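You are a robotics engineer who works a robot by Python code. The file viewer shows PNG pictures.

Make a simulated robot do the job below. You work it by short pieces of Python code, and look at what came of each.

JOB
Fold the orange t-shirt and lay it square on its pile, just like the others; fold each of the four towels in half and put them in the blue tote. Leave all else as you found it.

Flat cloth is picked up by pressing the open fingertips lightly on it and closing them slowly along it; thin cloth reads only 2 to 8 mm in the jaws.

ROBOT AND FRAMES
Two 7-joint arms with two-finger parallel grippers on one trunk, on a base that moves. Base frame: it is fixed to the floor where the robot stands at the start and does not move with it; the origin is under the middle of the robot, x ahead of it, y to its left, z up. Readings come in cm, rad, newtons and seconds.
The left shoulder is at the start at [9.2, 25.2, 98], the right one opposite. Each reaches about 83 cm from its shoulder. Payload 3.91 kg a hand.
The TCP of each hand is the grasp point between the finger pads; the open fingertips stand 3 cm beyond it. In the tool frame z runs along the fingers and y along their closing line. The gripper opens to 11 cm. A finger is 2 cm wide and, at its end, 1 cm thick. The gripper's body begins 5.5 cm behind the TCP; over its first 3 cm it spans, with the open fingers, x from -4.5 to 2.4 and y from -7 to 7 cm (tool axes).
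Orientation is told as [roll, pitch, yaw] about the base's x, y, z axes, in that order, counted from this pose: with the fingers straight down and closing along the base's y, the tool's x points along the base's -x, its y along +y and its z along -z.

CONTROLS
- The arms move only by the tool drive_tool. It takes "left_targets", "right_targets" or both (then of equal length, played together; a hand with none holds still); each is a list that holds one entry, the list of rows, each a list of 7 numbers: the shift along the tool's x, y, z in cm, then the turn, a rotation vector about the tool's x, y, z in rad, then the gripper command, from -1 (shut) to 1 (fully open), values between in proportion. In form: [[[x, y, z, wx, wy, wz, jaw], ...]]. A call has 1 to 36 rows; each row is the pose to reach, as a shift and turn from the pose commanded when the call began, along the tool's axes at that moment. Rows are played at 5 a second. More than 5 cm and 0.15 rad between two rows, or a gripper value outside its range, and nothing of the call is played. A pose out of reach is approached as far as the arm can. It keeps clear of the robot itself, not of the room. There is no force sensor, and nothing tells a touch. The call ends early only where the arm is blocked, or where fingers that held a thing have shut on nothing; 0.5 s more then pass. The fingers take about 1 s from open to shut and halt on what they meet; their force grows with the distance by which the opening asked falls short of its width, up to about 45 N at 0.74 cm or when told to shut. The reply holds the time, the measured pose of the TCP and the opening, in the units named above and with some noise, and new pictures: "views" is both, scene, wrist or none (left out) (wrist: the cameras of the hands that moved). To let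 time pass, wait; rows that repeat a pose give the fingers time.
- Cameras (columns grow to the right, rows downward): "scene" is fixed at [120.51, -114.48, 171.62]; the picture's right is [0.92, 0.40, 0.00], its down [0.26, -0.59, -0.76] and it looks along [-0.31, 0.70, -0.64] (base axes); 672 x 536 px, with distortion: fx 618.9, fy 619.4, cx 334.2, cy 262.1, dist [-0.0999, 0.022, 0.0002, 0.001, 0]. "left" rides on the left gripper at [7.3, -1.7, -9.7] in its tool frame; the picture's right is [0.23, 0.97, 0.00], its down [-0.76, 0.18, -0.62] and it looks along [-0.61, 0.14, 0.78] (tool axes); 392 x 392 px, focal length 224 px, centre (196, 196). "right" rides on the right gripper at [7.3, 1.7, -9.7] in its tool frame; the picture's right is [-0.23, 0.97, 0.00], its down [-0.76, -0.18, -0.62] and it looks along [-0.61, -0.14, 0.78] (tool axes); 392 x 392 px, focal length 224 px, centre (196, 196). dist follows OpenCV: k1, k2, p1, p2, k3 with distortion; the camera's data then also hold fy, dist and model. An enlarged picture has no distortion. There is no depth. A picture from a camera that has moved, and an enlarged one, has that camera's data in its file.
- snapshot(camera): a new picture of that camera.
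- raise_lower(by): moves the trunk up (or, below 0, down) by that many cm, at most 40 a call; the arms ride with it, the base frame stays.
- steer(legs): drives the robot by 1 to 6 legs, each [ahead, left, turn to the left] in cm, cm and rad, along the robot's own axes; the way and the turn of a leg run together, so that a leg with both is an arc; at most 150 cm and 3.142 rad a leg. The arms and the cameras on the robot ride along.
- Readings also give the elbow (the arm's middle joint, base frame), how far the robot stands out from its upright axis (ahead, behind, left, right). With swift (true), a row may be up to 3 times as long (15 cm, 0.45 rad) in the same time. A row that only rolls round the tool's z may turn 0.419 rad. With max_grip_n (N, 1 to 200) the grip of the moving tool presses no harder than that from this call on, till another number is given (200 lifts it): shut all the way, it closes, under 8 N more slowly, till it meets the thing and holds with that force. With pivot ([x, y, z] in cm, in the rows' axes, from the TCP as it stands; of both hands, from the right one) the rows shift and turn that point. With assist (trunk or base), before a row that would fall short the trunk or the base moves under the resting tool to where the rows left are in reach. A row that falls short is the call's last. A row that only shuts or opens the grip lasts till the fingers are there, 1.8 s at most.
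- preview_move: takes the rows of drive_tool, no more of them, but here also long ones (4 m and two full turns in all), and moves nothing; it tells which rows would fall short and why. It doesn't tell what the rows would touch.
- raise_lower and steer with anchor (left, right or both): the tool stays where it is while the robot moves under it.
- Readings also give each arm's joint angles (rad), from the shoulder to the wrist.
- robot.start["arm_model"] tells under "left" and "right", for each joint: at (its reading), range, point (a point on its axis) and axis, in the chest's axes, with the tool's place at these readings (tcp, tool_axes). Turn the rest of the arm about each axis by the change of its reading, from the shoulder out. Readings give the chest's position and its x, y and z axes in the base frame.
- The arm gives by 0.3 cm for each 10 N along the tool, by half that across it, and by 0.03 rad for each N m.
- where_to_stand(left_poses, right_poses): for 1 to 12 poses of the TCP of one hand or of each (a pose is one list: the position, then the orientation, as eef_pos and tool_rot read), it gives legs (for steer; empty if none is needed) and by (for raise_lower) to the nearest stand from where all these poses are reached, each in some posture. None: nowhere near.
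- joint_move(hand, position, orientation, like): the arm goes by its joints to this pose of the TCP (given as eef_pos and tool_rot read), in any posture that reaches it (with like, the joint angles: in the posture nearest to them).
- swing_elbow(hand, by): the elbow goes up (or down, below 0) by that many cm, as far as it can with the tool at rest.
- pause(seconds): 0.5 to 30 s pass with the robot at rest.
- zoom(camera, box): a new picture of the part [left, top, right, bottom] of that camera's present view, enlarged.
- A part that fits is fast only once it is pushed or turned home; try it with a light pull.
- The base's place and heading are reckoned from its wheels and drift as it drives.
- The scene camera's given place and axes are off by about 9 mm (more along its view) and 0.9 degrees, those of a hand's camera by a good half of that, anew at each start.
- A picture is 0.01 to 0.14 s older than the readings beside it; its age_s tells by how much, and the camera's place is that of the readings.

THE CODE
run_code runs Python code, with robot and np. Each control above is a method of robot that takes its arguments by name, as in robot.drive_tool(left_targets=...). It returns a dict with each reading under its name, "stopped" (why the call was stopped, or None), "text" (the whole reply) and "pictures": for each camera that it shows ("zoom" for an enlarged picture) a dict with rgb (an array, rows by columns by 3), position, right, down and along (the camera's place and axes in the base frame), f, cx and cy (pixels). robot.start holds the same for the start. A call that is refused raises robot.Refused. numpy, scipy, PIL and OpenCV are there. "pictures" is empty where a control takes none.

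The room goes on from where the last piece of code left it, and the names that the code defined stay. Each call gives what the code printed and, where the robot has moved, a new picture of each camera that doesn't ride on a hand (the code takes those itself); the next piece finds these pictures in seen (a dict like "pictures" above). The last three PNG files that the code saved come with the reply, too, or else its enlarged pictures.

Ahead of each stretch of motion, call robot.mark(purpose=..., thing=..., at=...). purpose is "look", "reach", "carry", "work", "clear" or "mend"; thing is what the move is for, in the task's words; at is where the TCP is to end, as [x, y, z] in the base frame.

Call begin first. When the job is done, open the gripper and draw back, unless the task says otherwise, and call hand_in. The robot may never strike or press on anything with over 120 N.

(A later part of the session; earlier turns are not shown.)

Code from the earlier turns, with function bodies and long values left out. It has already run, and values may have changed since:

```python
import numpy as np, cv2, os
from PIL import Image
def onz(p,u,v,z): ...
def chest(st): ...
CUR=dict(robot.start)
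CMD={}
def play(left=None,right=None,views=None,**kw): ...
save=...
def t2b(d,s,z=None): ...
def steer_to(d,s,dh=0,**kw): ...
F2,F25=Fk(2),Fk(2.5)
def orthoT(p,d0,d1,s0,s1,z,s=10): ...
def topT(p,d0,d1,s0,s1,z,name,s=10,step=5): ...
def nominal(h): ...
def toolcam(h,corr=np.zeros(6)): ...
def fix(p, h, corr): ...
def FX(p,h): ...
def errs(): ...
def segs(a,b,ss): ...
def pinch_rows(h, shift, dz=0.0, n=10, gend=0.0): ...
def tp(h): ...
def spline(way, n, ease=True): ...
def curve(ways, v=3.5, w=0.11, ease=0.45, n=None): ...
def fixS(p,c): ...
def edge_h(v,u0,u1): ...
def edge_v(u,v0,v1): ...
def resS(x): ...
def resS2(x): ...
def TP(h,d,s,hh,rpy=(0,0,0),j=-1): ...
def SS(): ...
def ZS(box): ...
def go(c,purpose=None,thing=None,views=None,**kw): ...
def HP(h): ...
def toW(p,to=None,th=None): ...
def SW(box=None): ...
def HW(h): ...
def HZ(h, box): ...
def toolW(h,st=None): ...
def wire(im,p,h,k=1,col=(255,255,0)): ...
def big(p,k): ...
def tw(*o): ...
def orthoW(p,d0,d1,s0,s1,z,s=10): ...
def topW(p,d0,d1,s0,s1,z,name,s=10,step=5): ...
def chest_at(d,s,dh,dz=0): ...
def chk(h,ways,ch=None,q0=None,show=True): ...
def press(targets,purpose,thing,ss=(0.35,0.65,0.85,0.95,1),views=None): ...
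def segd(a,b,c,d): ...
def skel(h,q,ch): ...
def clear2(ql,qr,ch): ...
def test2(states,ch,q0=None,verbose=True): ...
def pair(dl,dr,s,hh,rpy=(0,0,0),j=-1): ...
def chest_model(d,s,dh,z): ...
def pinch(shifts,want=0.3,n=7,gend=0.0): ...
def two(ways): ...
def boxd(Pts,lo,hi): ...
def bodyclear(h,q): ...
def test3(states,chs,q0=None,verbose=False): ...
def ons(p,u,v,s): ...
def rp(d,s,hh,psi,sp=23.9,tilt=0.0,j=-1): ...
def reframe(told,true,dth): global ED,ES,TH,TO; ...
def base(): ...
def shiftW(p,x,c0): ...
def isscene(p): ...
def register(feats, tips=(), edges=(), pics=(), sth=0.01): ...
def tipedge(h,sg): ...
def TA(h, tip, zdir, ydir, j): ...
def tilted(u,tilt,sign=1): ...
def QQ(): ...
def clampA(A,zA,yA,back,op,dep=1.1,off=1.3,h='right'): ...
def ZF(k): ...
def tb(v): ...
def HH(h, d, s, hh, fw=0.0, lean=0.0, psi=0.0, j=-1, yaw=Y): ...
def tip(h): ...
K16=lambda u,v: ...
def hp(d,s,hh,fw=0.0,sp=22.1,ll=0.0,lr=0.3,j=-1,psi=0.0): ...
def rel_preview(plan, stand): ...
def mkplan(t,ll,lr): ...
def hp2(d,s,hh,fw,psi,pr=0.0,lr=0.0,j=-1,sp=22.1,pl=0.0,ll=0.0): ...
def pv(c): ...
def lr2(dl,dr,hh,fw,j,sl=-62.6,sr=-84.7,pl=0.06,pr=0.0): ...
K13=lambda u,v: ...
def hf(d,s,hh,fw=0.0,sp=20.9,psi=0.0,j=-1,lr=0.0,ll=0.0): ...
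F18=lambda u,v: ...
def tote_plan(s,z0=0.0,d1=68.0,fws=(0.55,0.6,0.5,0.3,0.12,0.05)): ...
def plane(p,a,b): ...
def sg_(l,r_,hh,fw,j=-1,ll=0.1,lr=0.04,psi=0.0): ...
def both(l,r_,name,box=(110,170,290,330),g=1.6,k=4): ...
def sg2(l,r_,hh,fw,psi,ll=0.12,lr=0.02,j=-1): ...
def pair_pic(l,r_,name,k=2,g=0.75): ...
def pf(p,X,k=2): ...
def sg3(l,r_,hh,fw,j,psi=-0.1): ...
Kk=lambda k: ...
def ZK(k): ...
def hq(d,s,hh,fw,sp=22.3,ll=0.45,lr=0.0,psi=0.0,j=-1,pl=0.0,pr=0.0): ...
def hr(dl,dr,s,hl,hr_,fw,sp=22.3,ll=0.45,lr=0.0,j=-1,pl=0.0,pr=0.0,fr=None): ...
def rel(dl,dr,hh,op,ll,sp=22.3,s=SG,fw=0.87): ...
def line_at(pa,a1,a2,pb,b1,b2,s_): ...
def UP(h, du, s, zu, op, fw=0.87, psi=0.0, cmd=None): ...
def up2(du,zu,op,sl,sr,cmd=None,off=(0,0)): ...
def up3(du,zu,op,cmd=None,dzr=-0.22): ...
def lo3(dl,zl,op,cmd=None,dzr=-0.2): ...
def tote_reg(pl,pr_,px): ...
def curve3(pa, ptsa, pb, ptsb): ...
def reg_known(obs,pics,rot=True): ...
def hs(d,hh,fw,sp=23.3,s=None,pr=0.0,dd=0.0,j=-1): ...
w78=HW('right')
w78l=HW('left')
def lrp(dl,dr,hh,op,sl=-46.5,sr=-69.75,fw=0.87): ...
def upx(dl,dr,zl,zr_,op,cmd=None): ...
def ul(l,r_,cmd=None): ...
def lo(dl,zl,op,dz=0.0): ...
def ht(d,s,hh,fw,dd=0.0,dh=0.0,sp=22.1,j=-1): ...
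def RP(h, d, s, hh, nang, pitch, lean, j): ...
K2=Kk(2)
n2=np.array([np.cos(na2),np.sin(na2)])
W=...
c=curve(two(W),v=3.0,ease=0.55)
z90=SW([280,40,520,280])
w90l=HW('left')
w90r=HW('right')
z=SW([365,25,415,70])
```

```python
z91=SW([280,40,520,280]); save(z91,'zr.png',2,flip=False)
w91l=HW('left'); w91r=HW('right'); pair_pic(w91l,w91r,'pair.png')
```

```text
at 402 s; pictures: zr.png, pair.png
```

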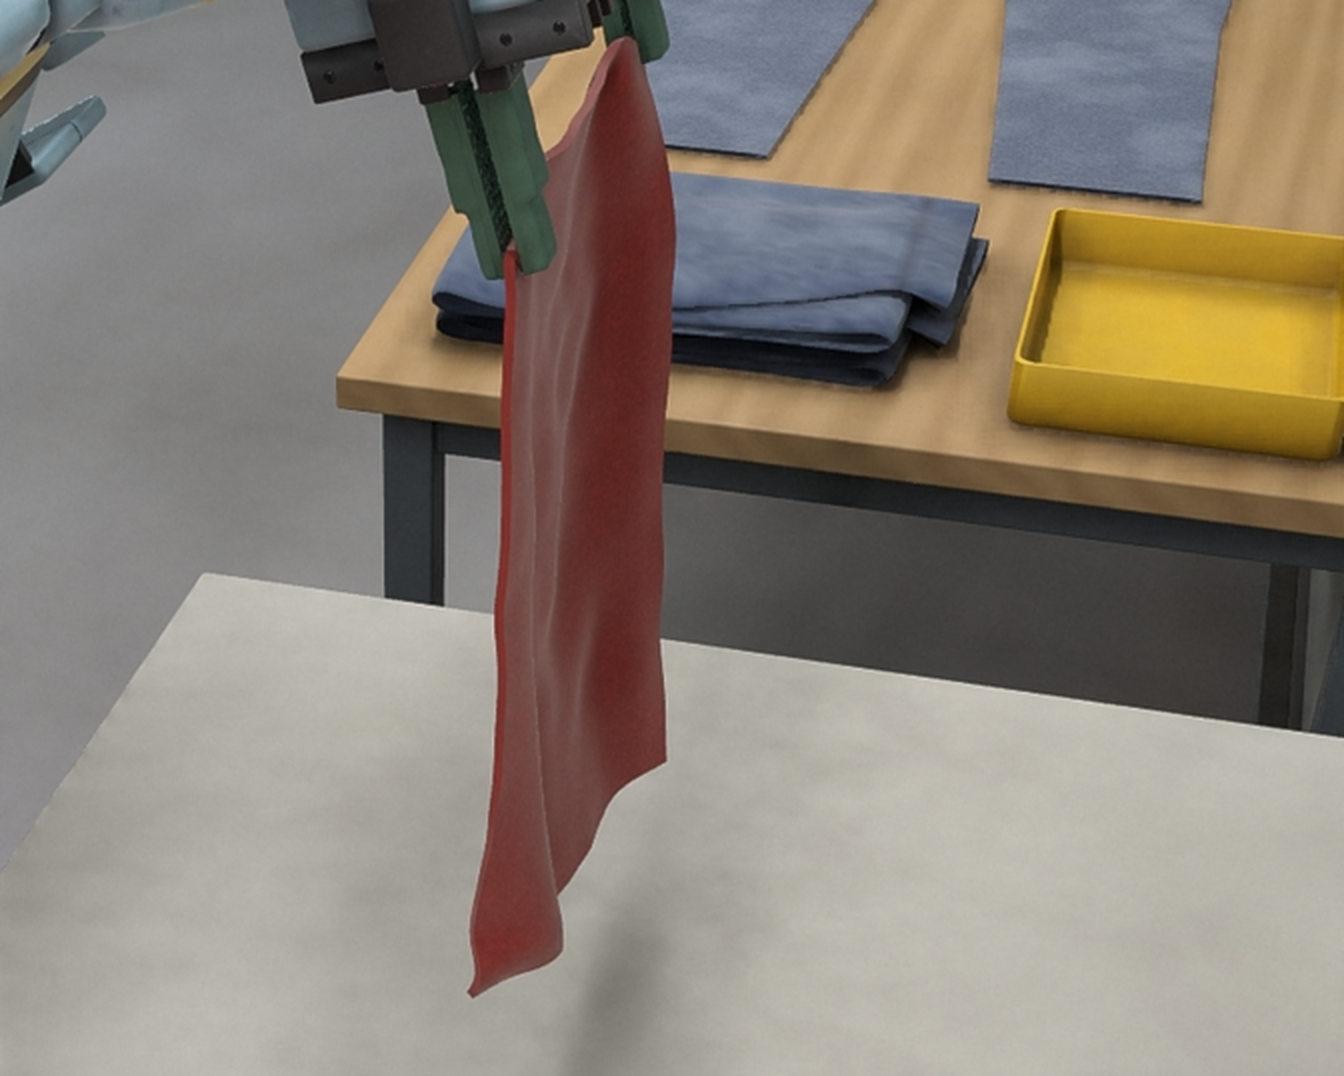

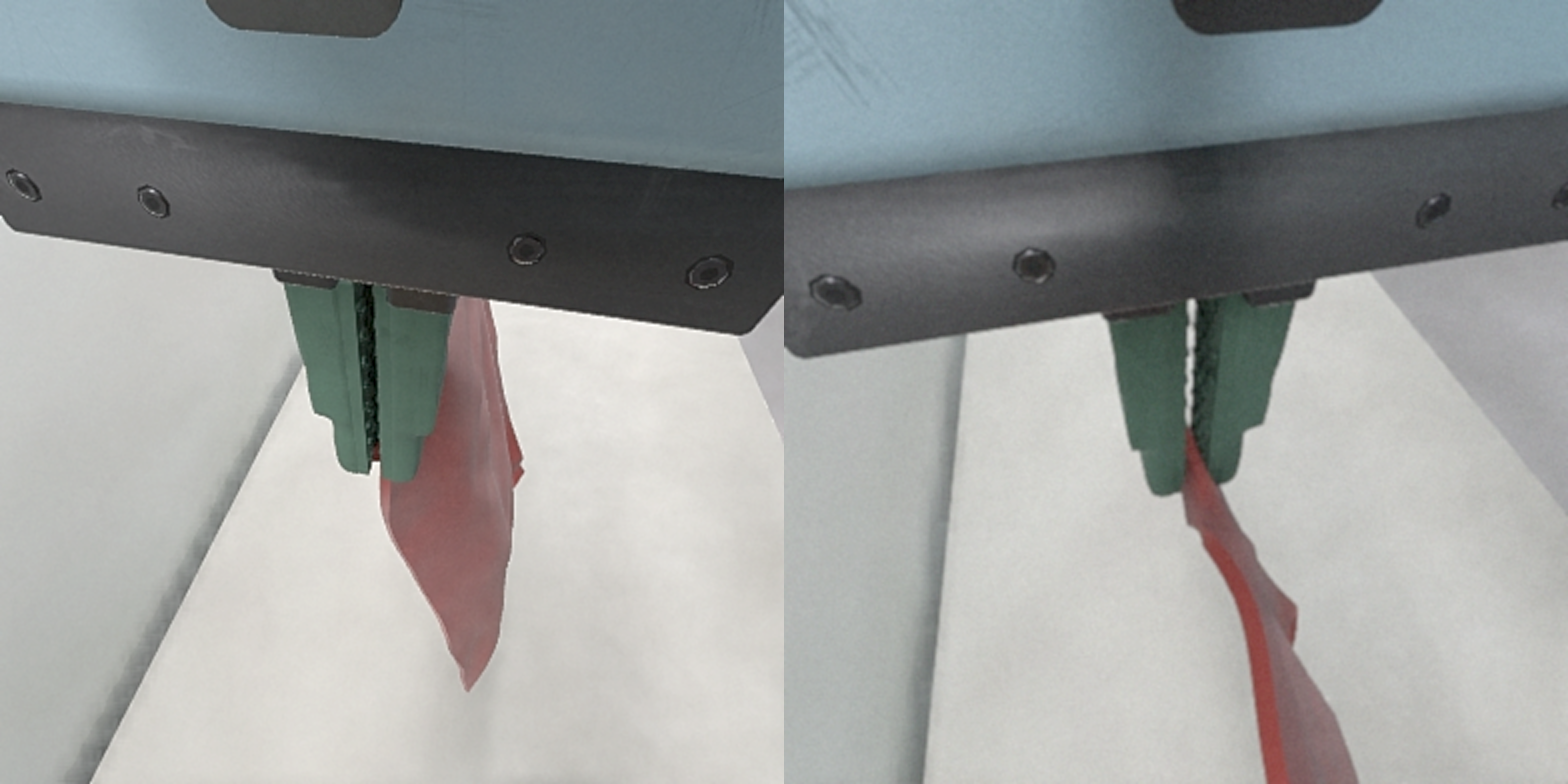

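```python
print(tw((w91l,*F2(468,692)),(z91,*K2(666,760))))
print(tw((w91l,*F2(516,487)),(z91,*K2(472,994))))
tgt=t2b(0,-60.8,126)
robot.mark(purpose='carry',thing='red towel',at=list(map(float,tgt)))
r=steer_to(-47.6,-60)
print(errs(),tip('left'),tip('right'))
z92=SW([100,60,400,400]); im=big(z92,2).copy(); wire(im,z92,'right',2); wire(im,z92,'left',2); Image.fromarray(im).save('zr.png')
w92l=HW('left'); w92r=HW('right'); pair_pic(w92l,w92r,'pair.png')
```

```text
(array([ 34.18, -19.81,  88.01]), array([0.08, 0.08]))
(array([ 29.97, -42.05,  87.89]), array([0.7, 0.7]))
base in table frame [-46.85 -60.08] -0.012157888769252972
{'left': [0.0, 0.0, 0.0, 0.24], 'right': [0.0, 0.0, 0.0, 0.51]} [  0.43 -51.15 126.22] [ -0.25 -73.85 126.21]
at 407 s; pictures: scene, zr.png, pair.png
```

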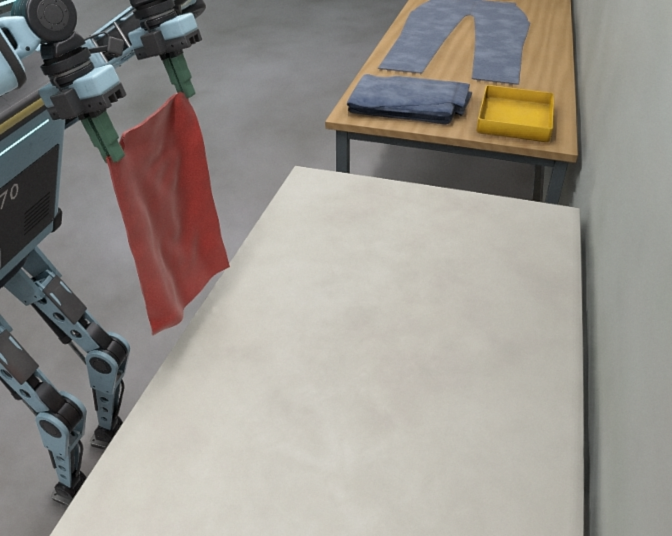

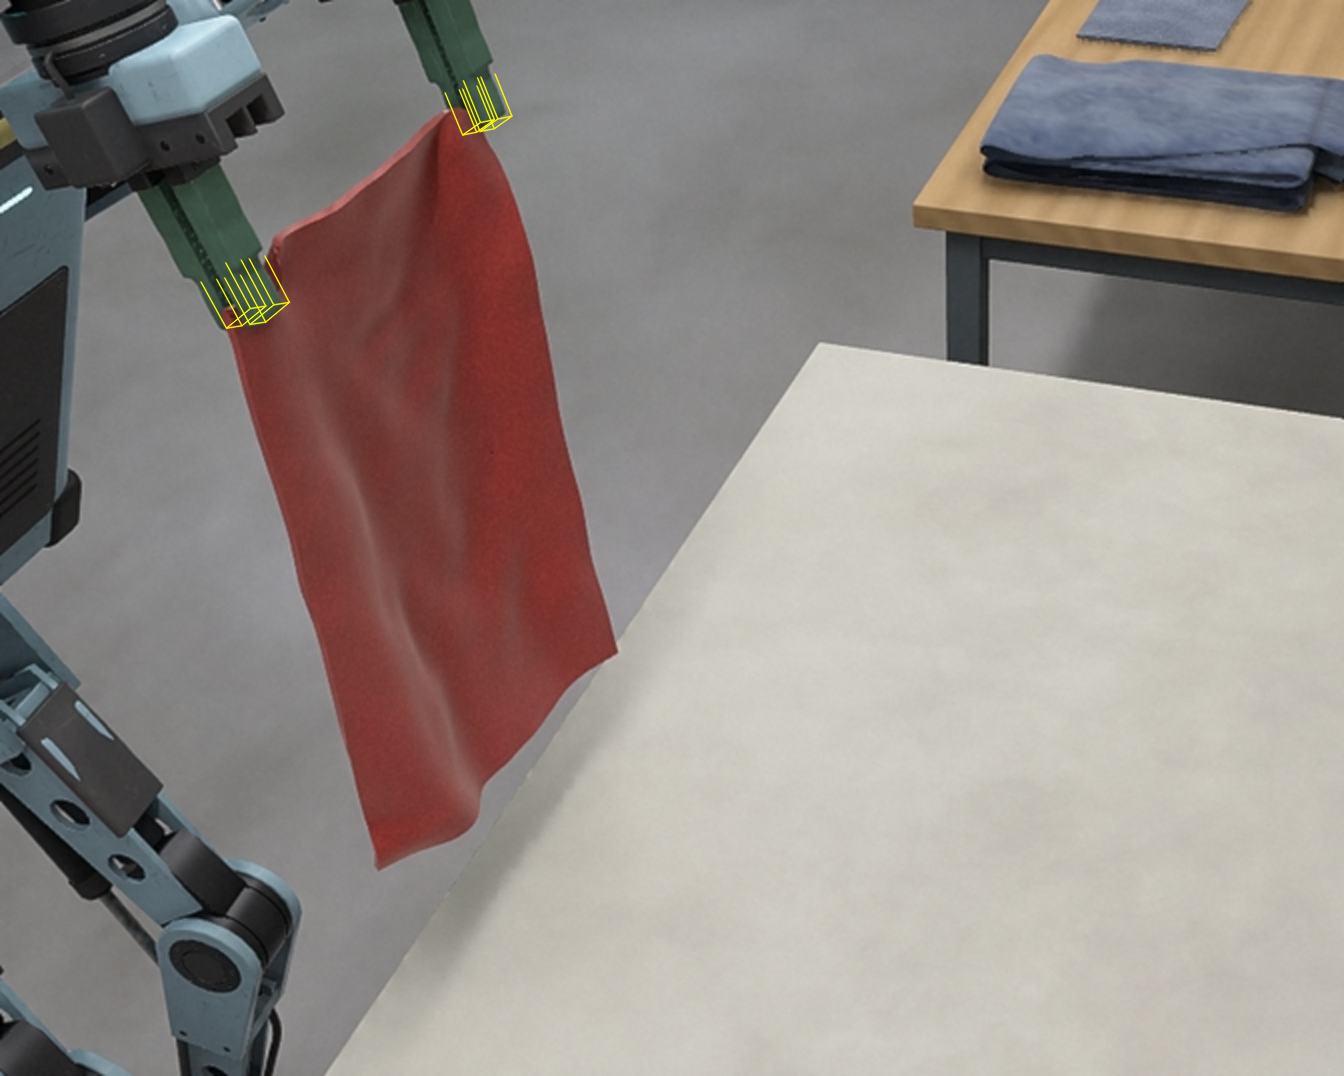

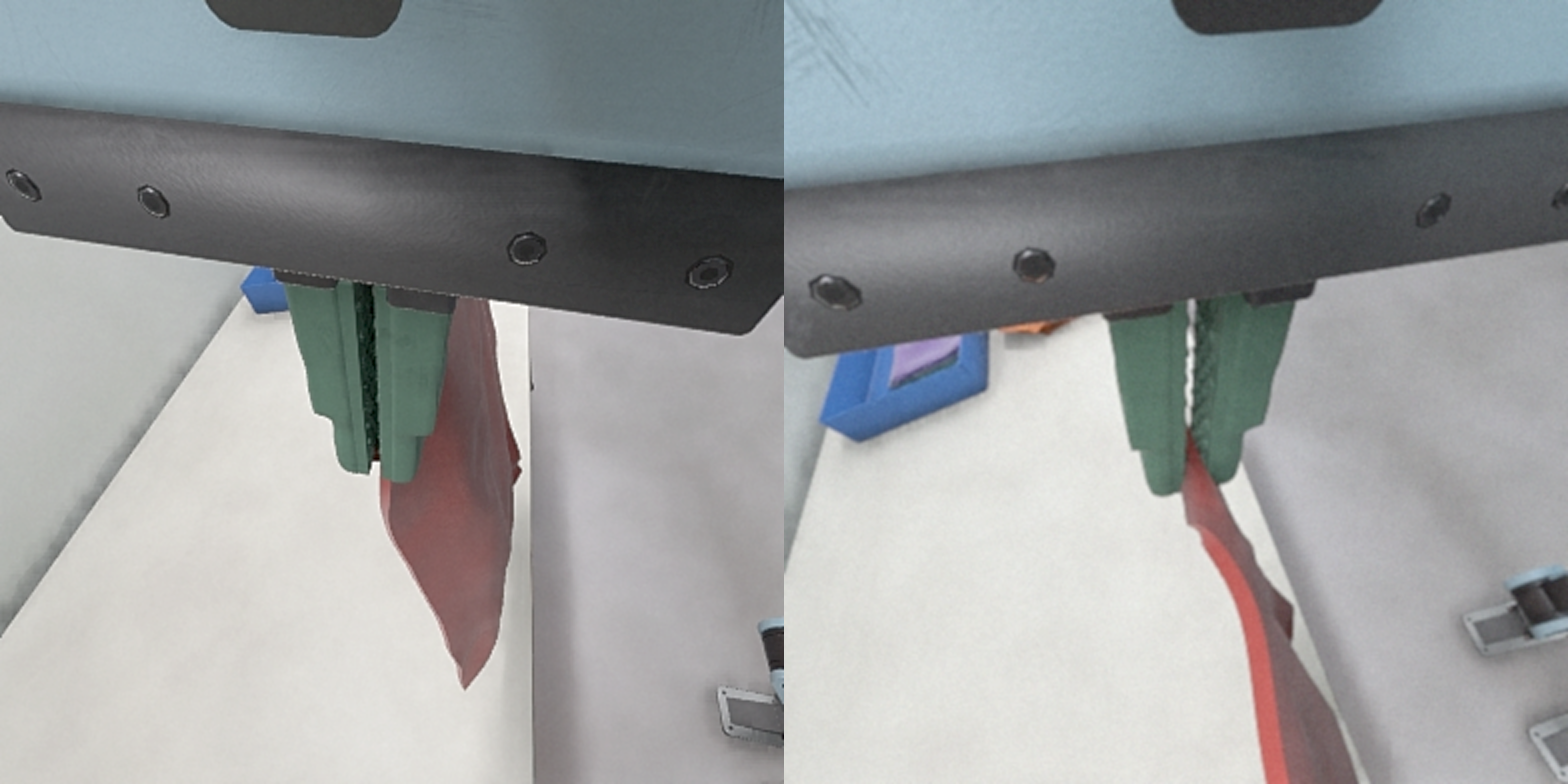

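```python
for uv in [(529,320),(531,550),(533,775)]: print('L',onz(w92l,*F2(*uv),80))
for uv in [(1245,465),(1290,575),(1375,775)]: print('R',onz(w92r,*F2(uv[0]-784,uv[1]),80.25))
for uv in [(819,344),(620,640),(330,1070)]: print('S',onz(z92,*K2(*uv),80))
SG=-61.3
W=[hs(-7.0,41,.15,sp=23.0),hs(-6.5,34,.1,sp=23.1),hs(6,28,.35,sp=23.1),hs(16,22,.58,sp=23.1),hs(23.5,18,.76,sp=23.1),hs(27.0,16.8,.82,sp=23.1,pr=-0.04)]
print(test3([(CMD['left'],CMD['right'])]+W,chest(CUR),QQ(),True)[:4])
```

```text
L [  -1.9 -115.3   80. ]
L [ -1.77 -68.85  80.  ]
L [ -1.72 -46.8   80.  ]
R [ -2.27 -95.53  80.25]
R [ -2.27 -79.94  80.25]
R [ -2.54 -61.    80.25]
S [-1.8   5.01 80.  ]
S [ -1.69 -41.    80.  ]
S [ -1.63 -83.54  80.  ]
0 err 0.00 clear 7.8 body 10.1 [ 2.62  0.47 -1.54  1.61  1.92 -1.7  -0.41] [ 2.68  0.53 -1.61  1.66 -1.2   1.72 -0.4 ]
1 err 0.00 clear 8.0 body 8.8 [ 2.6   0.58 -1.54  1.88  2.07 -1.67 -0.21] [ 2.63  0.58 -1.58  1.88 -1.07  1.69 -0.25]
2 err 0.00 clear 8.3 body 12.2 [ 2.49  0.6  -1.61  1.98  1.98 -1.57 -0.18] [ 2.52  0.6  -1.65  1.97 -1.15  1.59 -0.22]
3 err 0.00 clear 8.3 body 15.6 [ 2.35  0.55 -1.73  1.82  1.58 -1.38 -0.3 ] [ 2.39  0.54 -1.78  1.81 -1.55  1.39 -0.32]
4 err 0.00 clear 8.3 body 17.8 [ 2.21  0.49 -1.84  1.65  1.24 -1.14 -0.3 ] [ 2.24  0.47 -1.88  1.63 -1.89  1.15 -0.31]
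5 err 0.00 clear 8.3 body 19.2 [ 2.09  0.4  -1.89  1.43  0.99 -0.95 -0.26] [ 2.12  0.38 -1.94  1.42 -2.14  0.96 -0.25]
6 err 0.00 clear 7.9 body 18.6 [ 2.04  0.34 -1.9   1.28  0.93 -0.86 -0.28] [ 2.06  0.31 -1.94  1.25 -2.2   0.91 -0.23]
(np.float64(0.0010116910012339252), np.float64(7.833852462468274), np.float64(8.78443173320072), np.float64(0.2887677540657527))
at 407 s; pictures: none, as the robot has not moved
```

```python
W[-1]=hs(27.1,16.8,.82,sp=23.1,pr=-0.04)
c=curve(two(W),v=2.6,ease=0.55); print(len(c['left']))
r=go(c,'work','red towel')
z93=SW([130,170,430,440]); save(z93,'zr.png',2,flip=False)
topW(z93,-6,26,-80,-42,80.3,'top.png',s=28,step=2)
w93l=HW('left'); w93r=HW('right'); pair_pic(w93l,w93r,'pair.png')
```

```text
21
{'left': [-0.02, 0.05, -0.06, 0.24], 'right': [-0.02, 0.05, -0.02, 0.51]}
at 413 s; pictures: scene, zr.png, top.png, pair.png
```

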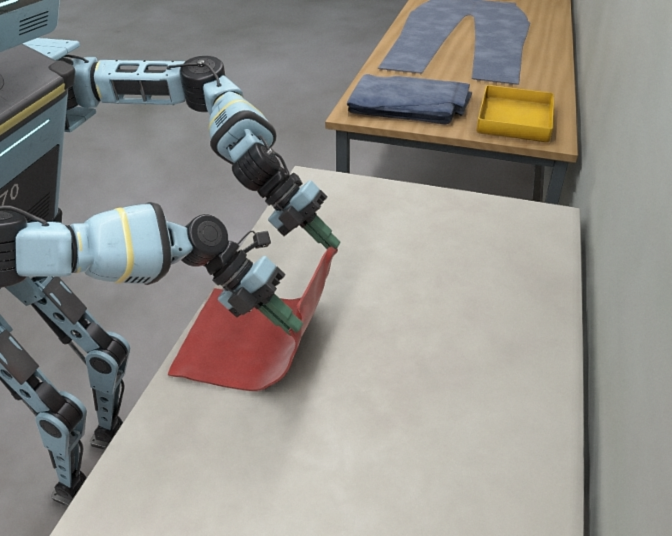

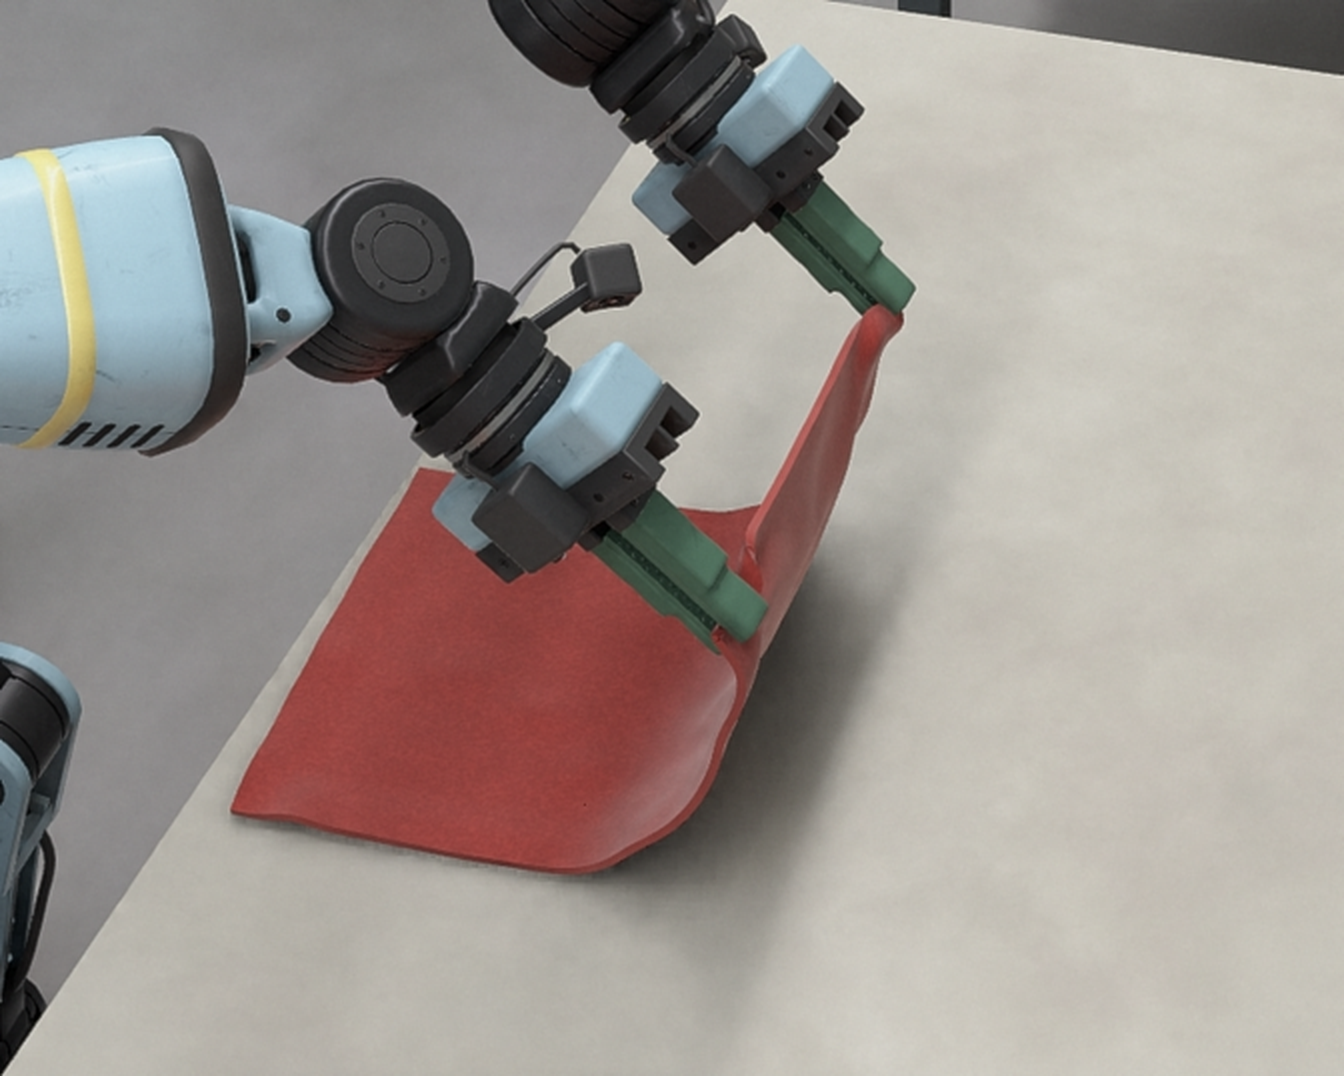

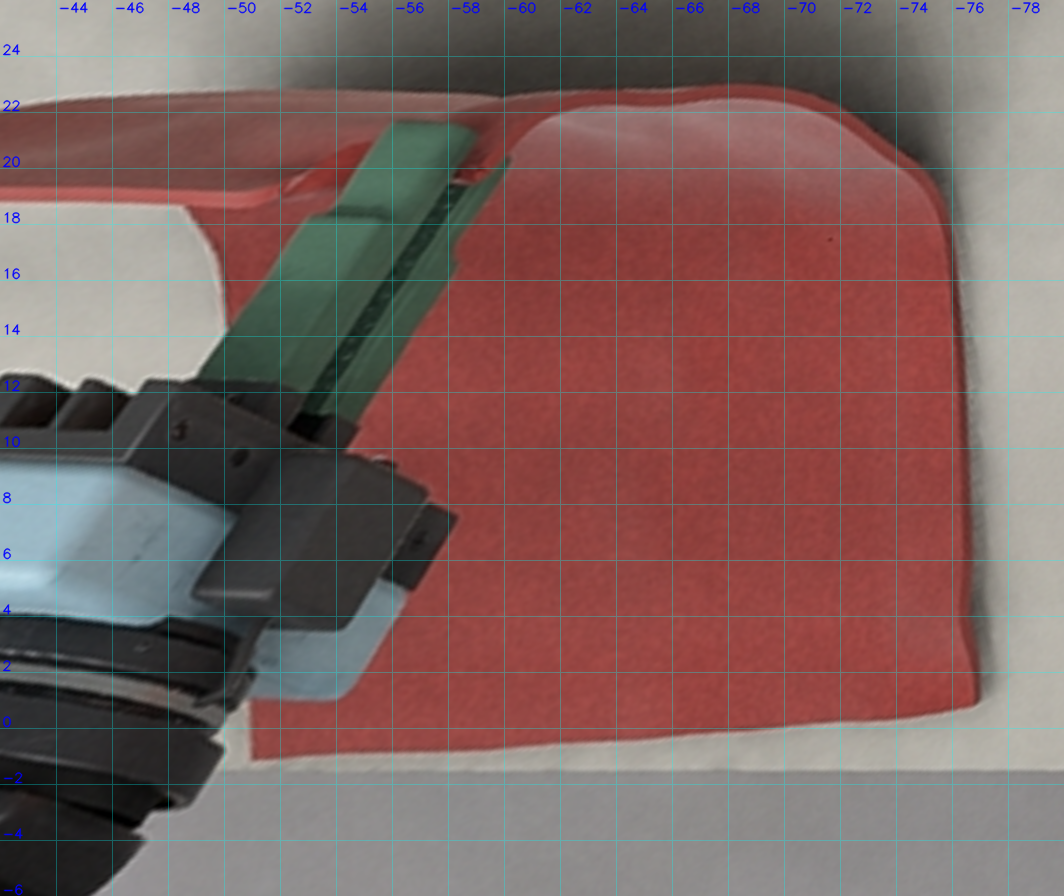

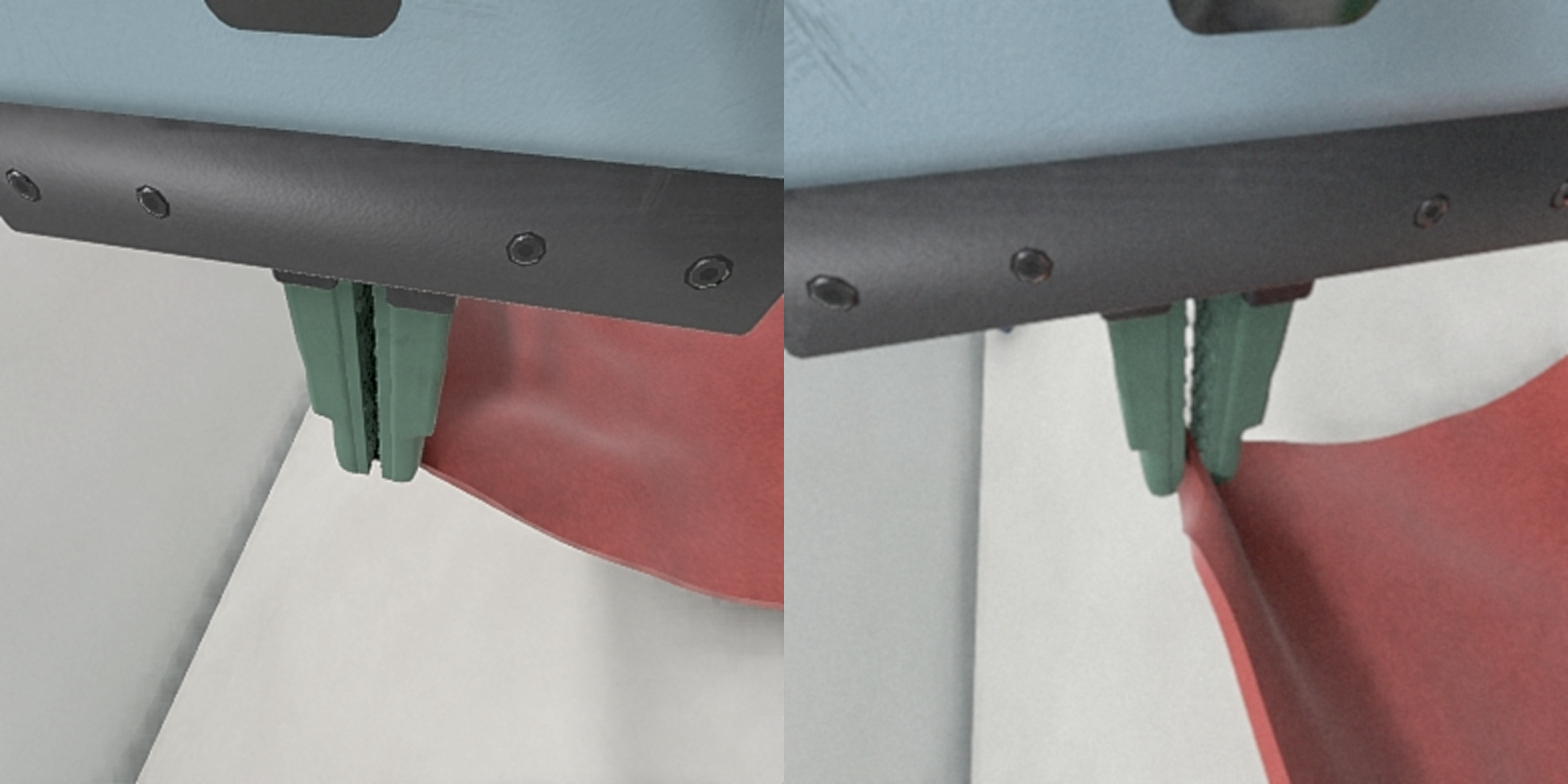

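```python
both(None,None,'zh.png',box=(150,190,250,290))
for uv in [(783,607),(740,600)]: print('L',onz(w93l,*F2(*uv),80.4))
for uv in [(1565,356),(1530,380),(1500,398)]: print('R',onz(w93r,*F2(uv[0]-784,uv[1]),80.6))
for uv in [(419,469),(232,809),(690,511),(560,868),(400,846)]: print('S',onz(z93,*K2(*uv),80.4))
im=big(z93,2).copy(); wire(im,z93,'right',2); wire(im,z93,'left',2); Image.fromarray(im[200:720,560:1000]).resize((880,1040),Image.LANCZOS).save('zr.png')
print(tip('left'),tip('right'))
```

```text
L [ 20.77 -50.46  80.4 ]
L [ 22.13 -50.82  80.4 ]
R [ 15.97 -75.47  80.6 ]
R [ 17.69 -75.37  80.6 ]
R [ 19.18 -75.38  80.6 ]
S [ -1.13 -51.2   80.4 ]
S [  0.87 -76.79  80.4 ]
S [ 15.01 -50.25  80.4 ]
S [ 17.79 -75.69  80.4 ]
S [  9.83 -76.6   80.4 ]
[ 27.1  -49.75  96.95] [ 27.1  -72.85  97.  ]
at 413 s; pictures: zh.png, zr.png
```

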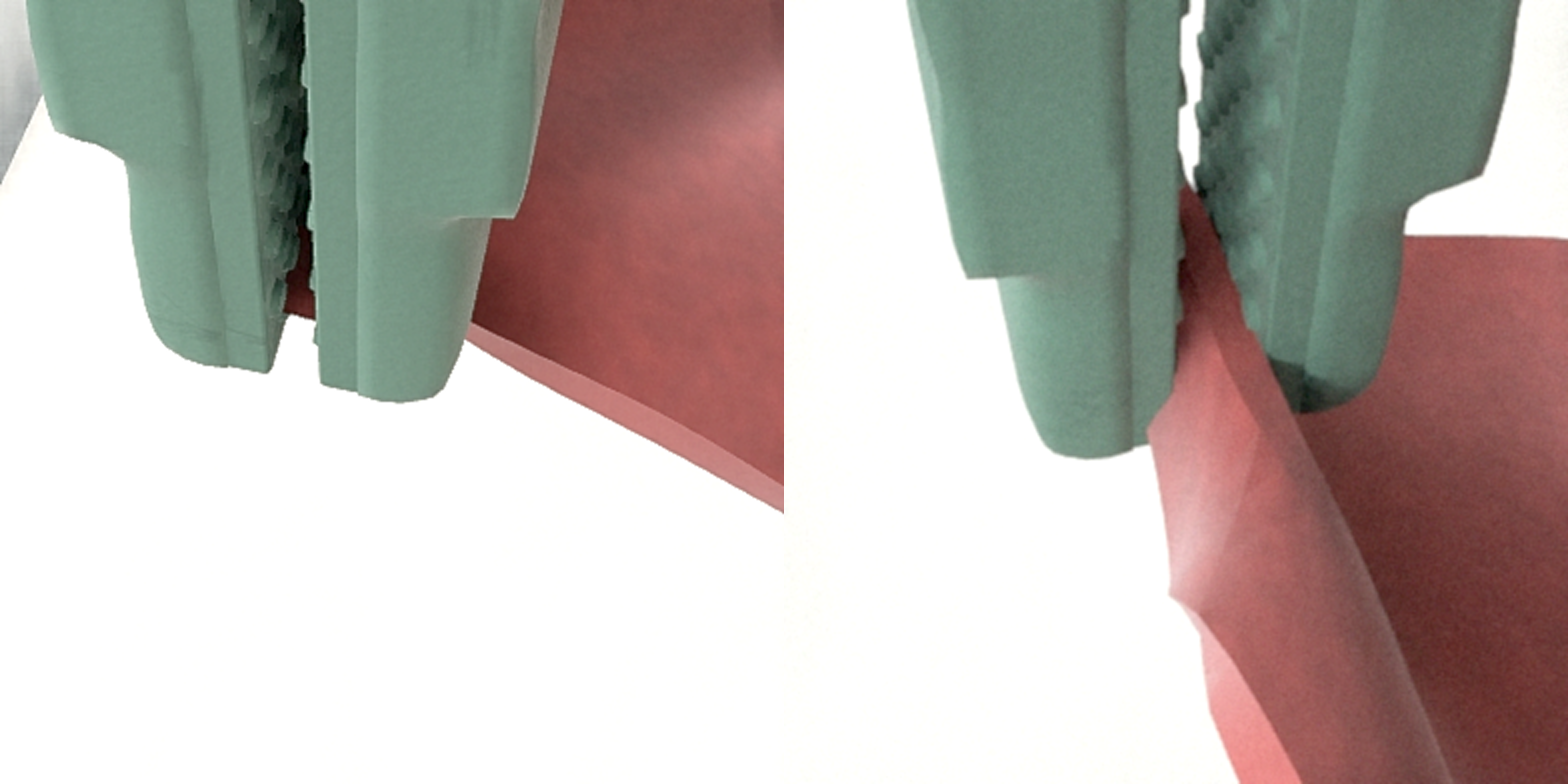

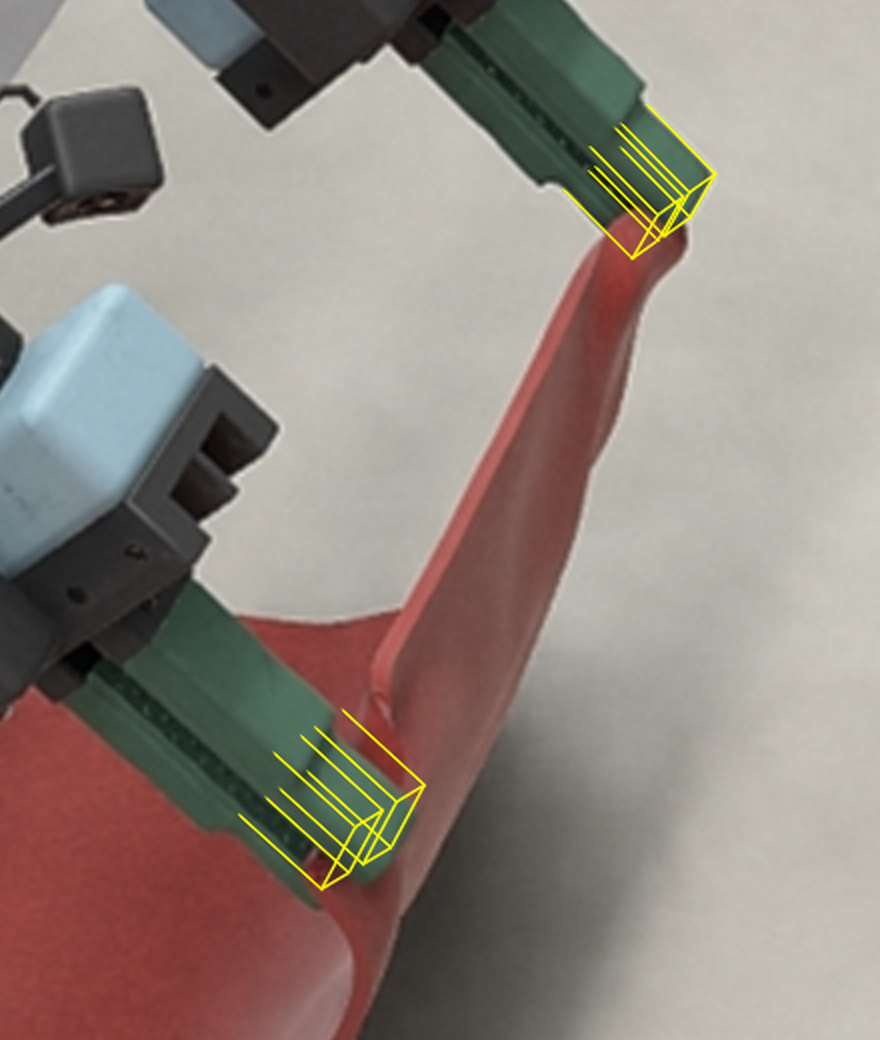

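```python
import os
print(os.getcwd(),[f for f in os.listdir('.') if f[1:3] in('78','79','80')])
for a,b in(('b78.png','t1.png'),('b79.png','t2.png'),('z79.png','t3.png')):
    if os.path.exists(a): Image.open(a).save(b)
print('L bottom',onz(w78l,*F2(447,486),80.15),onz(w78l,*F2(438,479),80.5))
print('R bottom',onz(w78,*F2(1233-784,490),80.7),onz(w78,*F2(1325-784,730),80.7))
```

```text
/workdir/runs/start0 ['z80.png', 'b80.png', 'w78.png', 'b78.png', 'z79.png', 'z78.png', 'b79.png']
L bottom [ -0.24 -45.68  80.15] [ -0.18 -45.75  80.5 ]
R bottom [ -0.39 -68.79  80.7 ] [ -0.27 -62.54  80.7 ]
at 413 s; pictures: t1.png, t2.png, t3.png
```

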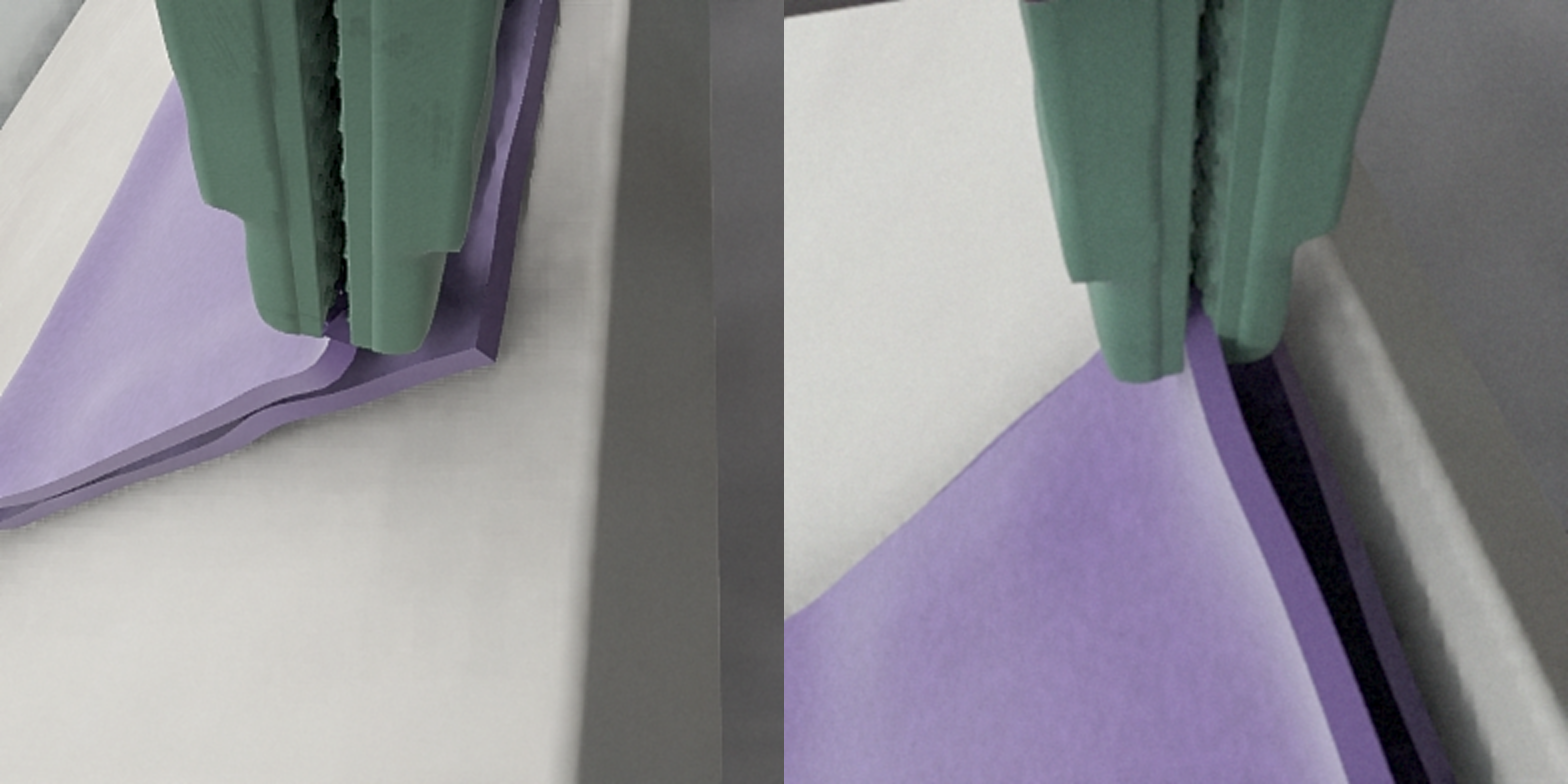

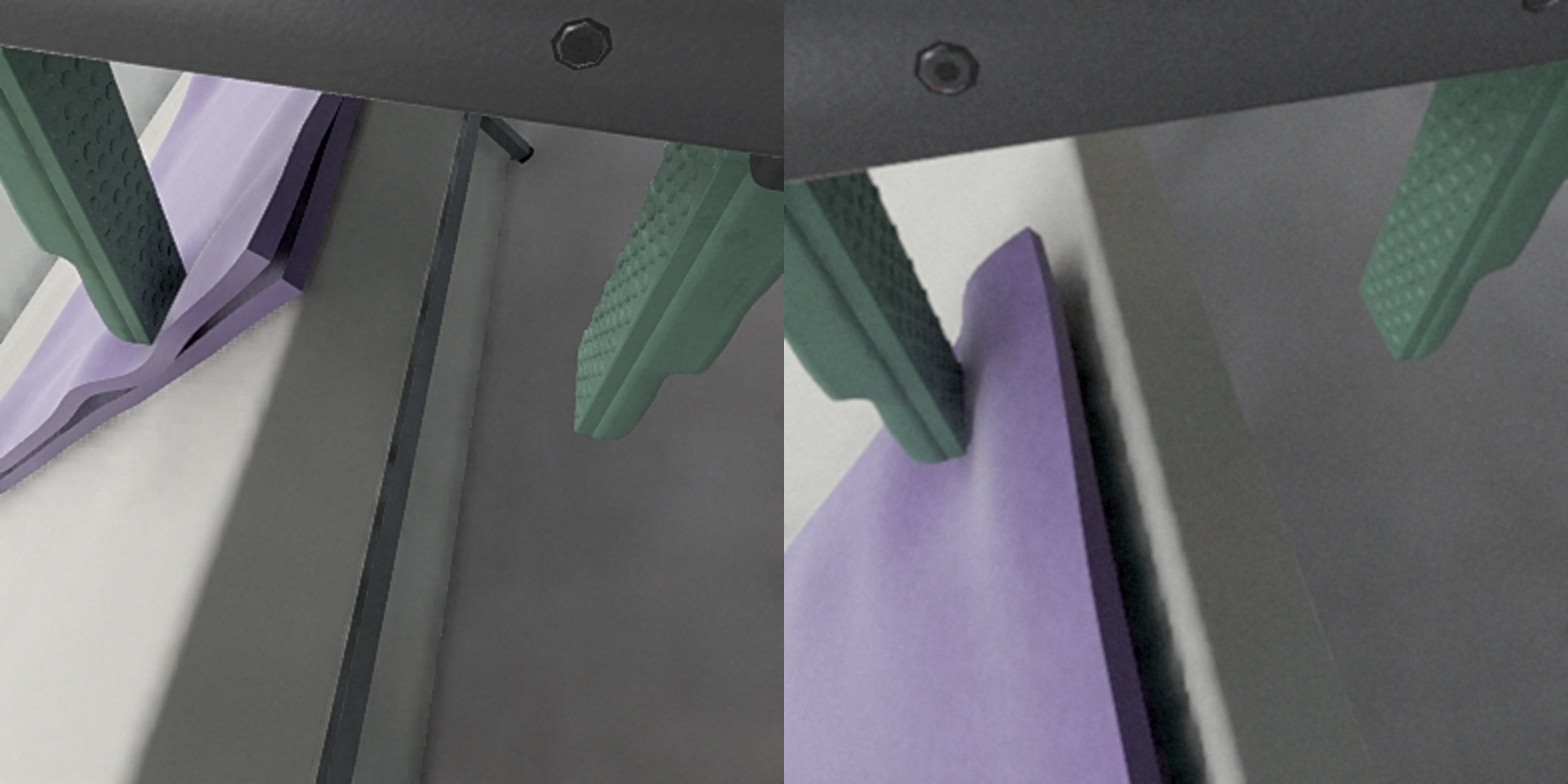

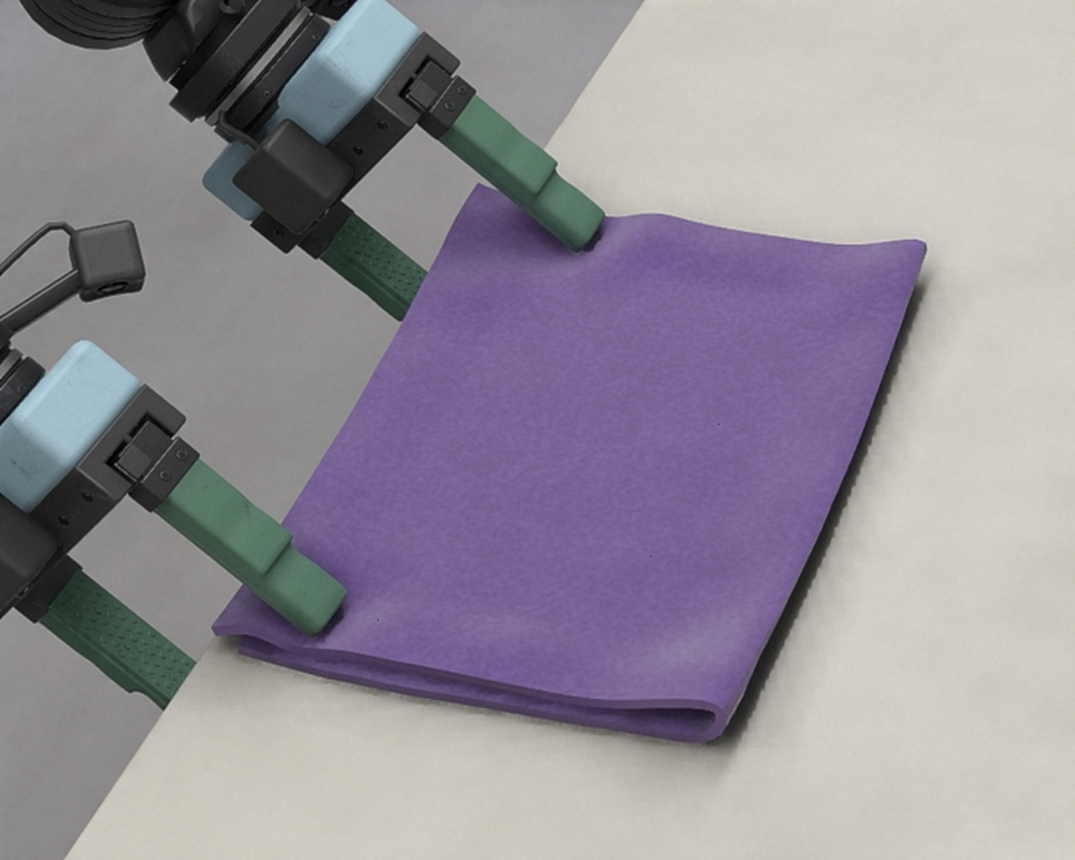

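```python
fold=[hs(18.4,17.4,0.84,sp=23.1,s=-62.0,pr=-0.02,dd=-1.5),hs(7.9,11.9,0.87,sp=23.1,s=-62.8,pr=0.0,dd=-2.9),hs(3.3,6.2,0.87,sp=23.1,s=-63.1,pr=0.0,dd=-3.3),hs(1.35,1.9,0.87,sp=23.1,s=-63.2,pr=0.0,dd=-3.4)]
print(test3([(CMD['left'],CMD['right'])]+fold,chest(CUR),QQ(),True)[:4])
c=curve(two(fold),v=2.6); print(len(c['left']))
r=go(c,'work','red towel')
z94=SW([135,250,315,405]); im=big(z94,1.8); wire(im,z94,'left',1.8); wire(im,z94,'right',1.8); Image.fromarray(im).save('z94.png')
w94=HW('right'); w94l=HW('left'); pair_pic(w94l,w94,'w94.png',g=0.9)
both(None,None,'b94.png',g=1.25)
```

```text
0 err 0.00 clear 7.9 body 18.1 [ 1.96  0.36 -1.76  1.28  0.87 -0.93 -0.35] [ 2.11  0.29 -2.02  1.25 -2.16  0.87 -0.2 ]
1 err 0.00 clear 7.9 body 18.9 [ 1.99  0.51 -1.78  1.74  0.71 -1.14 -0.07] [ 2.19  0.45 -2.05  1.68 -2.33  1.01  0.05]
2 err 0.00 clear 8.1 body 15.2 [ 1.88  0.55 -1.87  2.11  0.44 -1.39  0.22] [ 2.11  0.55 -2.12  2.05 -2.63  1.21  0.32]
3 err 0.00 clear 8.3 body 13.7 [ 1.76  0.52 -1.96  2.17  0.26 -1.47  0.34] [ 1.96  0.55 -2.17  2.11 -2.82  1.3   0.43]
4 err 0.14 clear 8.2 body 13.7 [ 1.67  0.49 -2.03  2.13  0.15 -1.49  0.4 ] [ 2.12  0.28 -2.55  2.09 -2.84  1.24  0.87]
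(np.float64(0.1359909923976143), np.float64(7.863977879453358), np.float64(13.670237691741278), np.float64(0.3480754762199898))
14
{'left': [-0.01, -0.08, 0.01, 0.24], 'right': [0.06, 0.05, 0.04, 0.51]}
at 416 s; pictures: scene, z94.png, w94.png, b94.png
```

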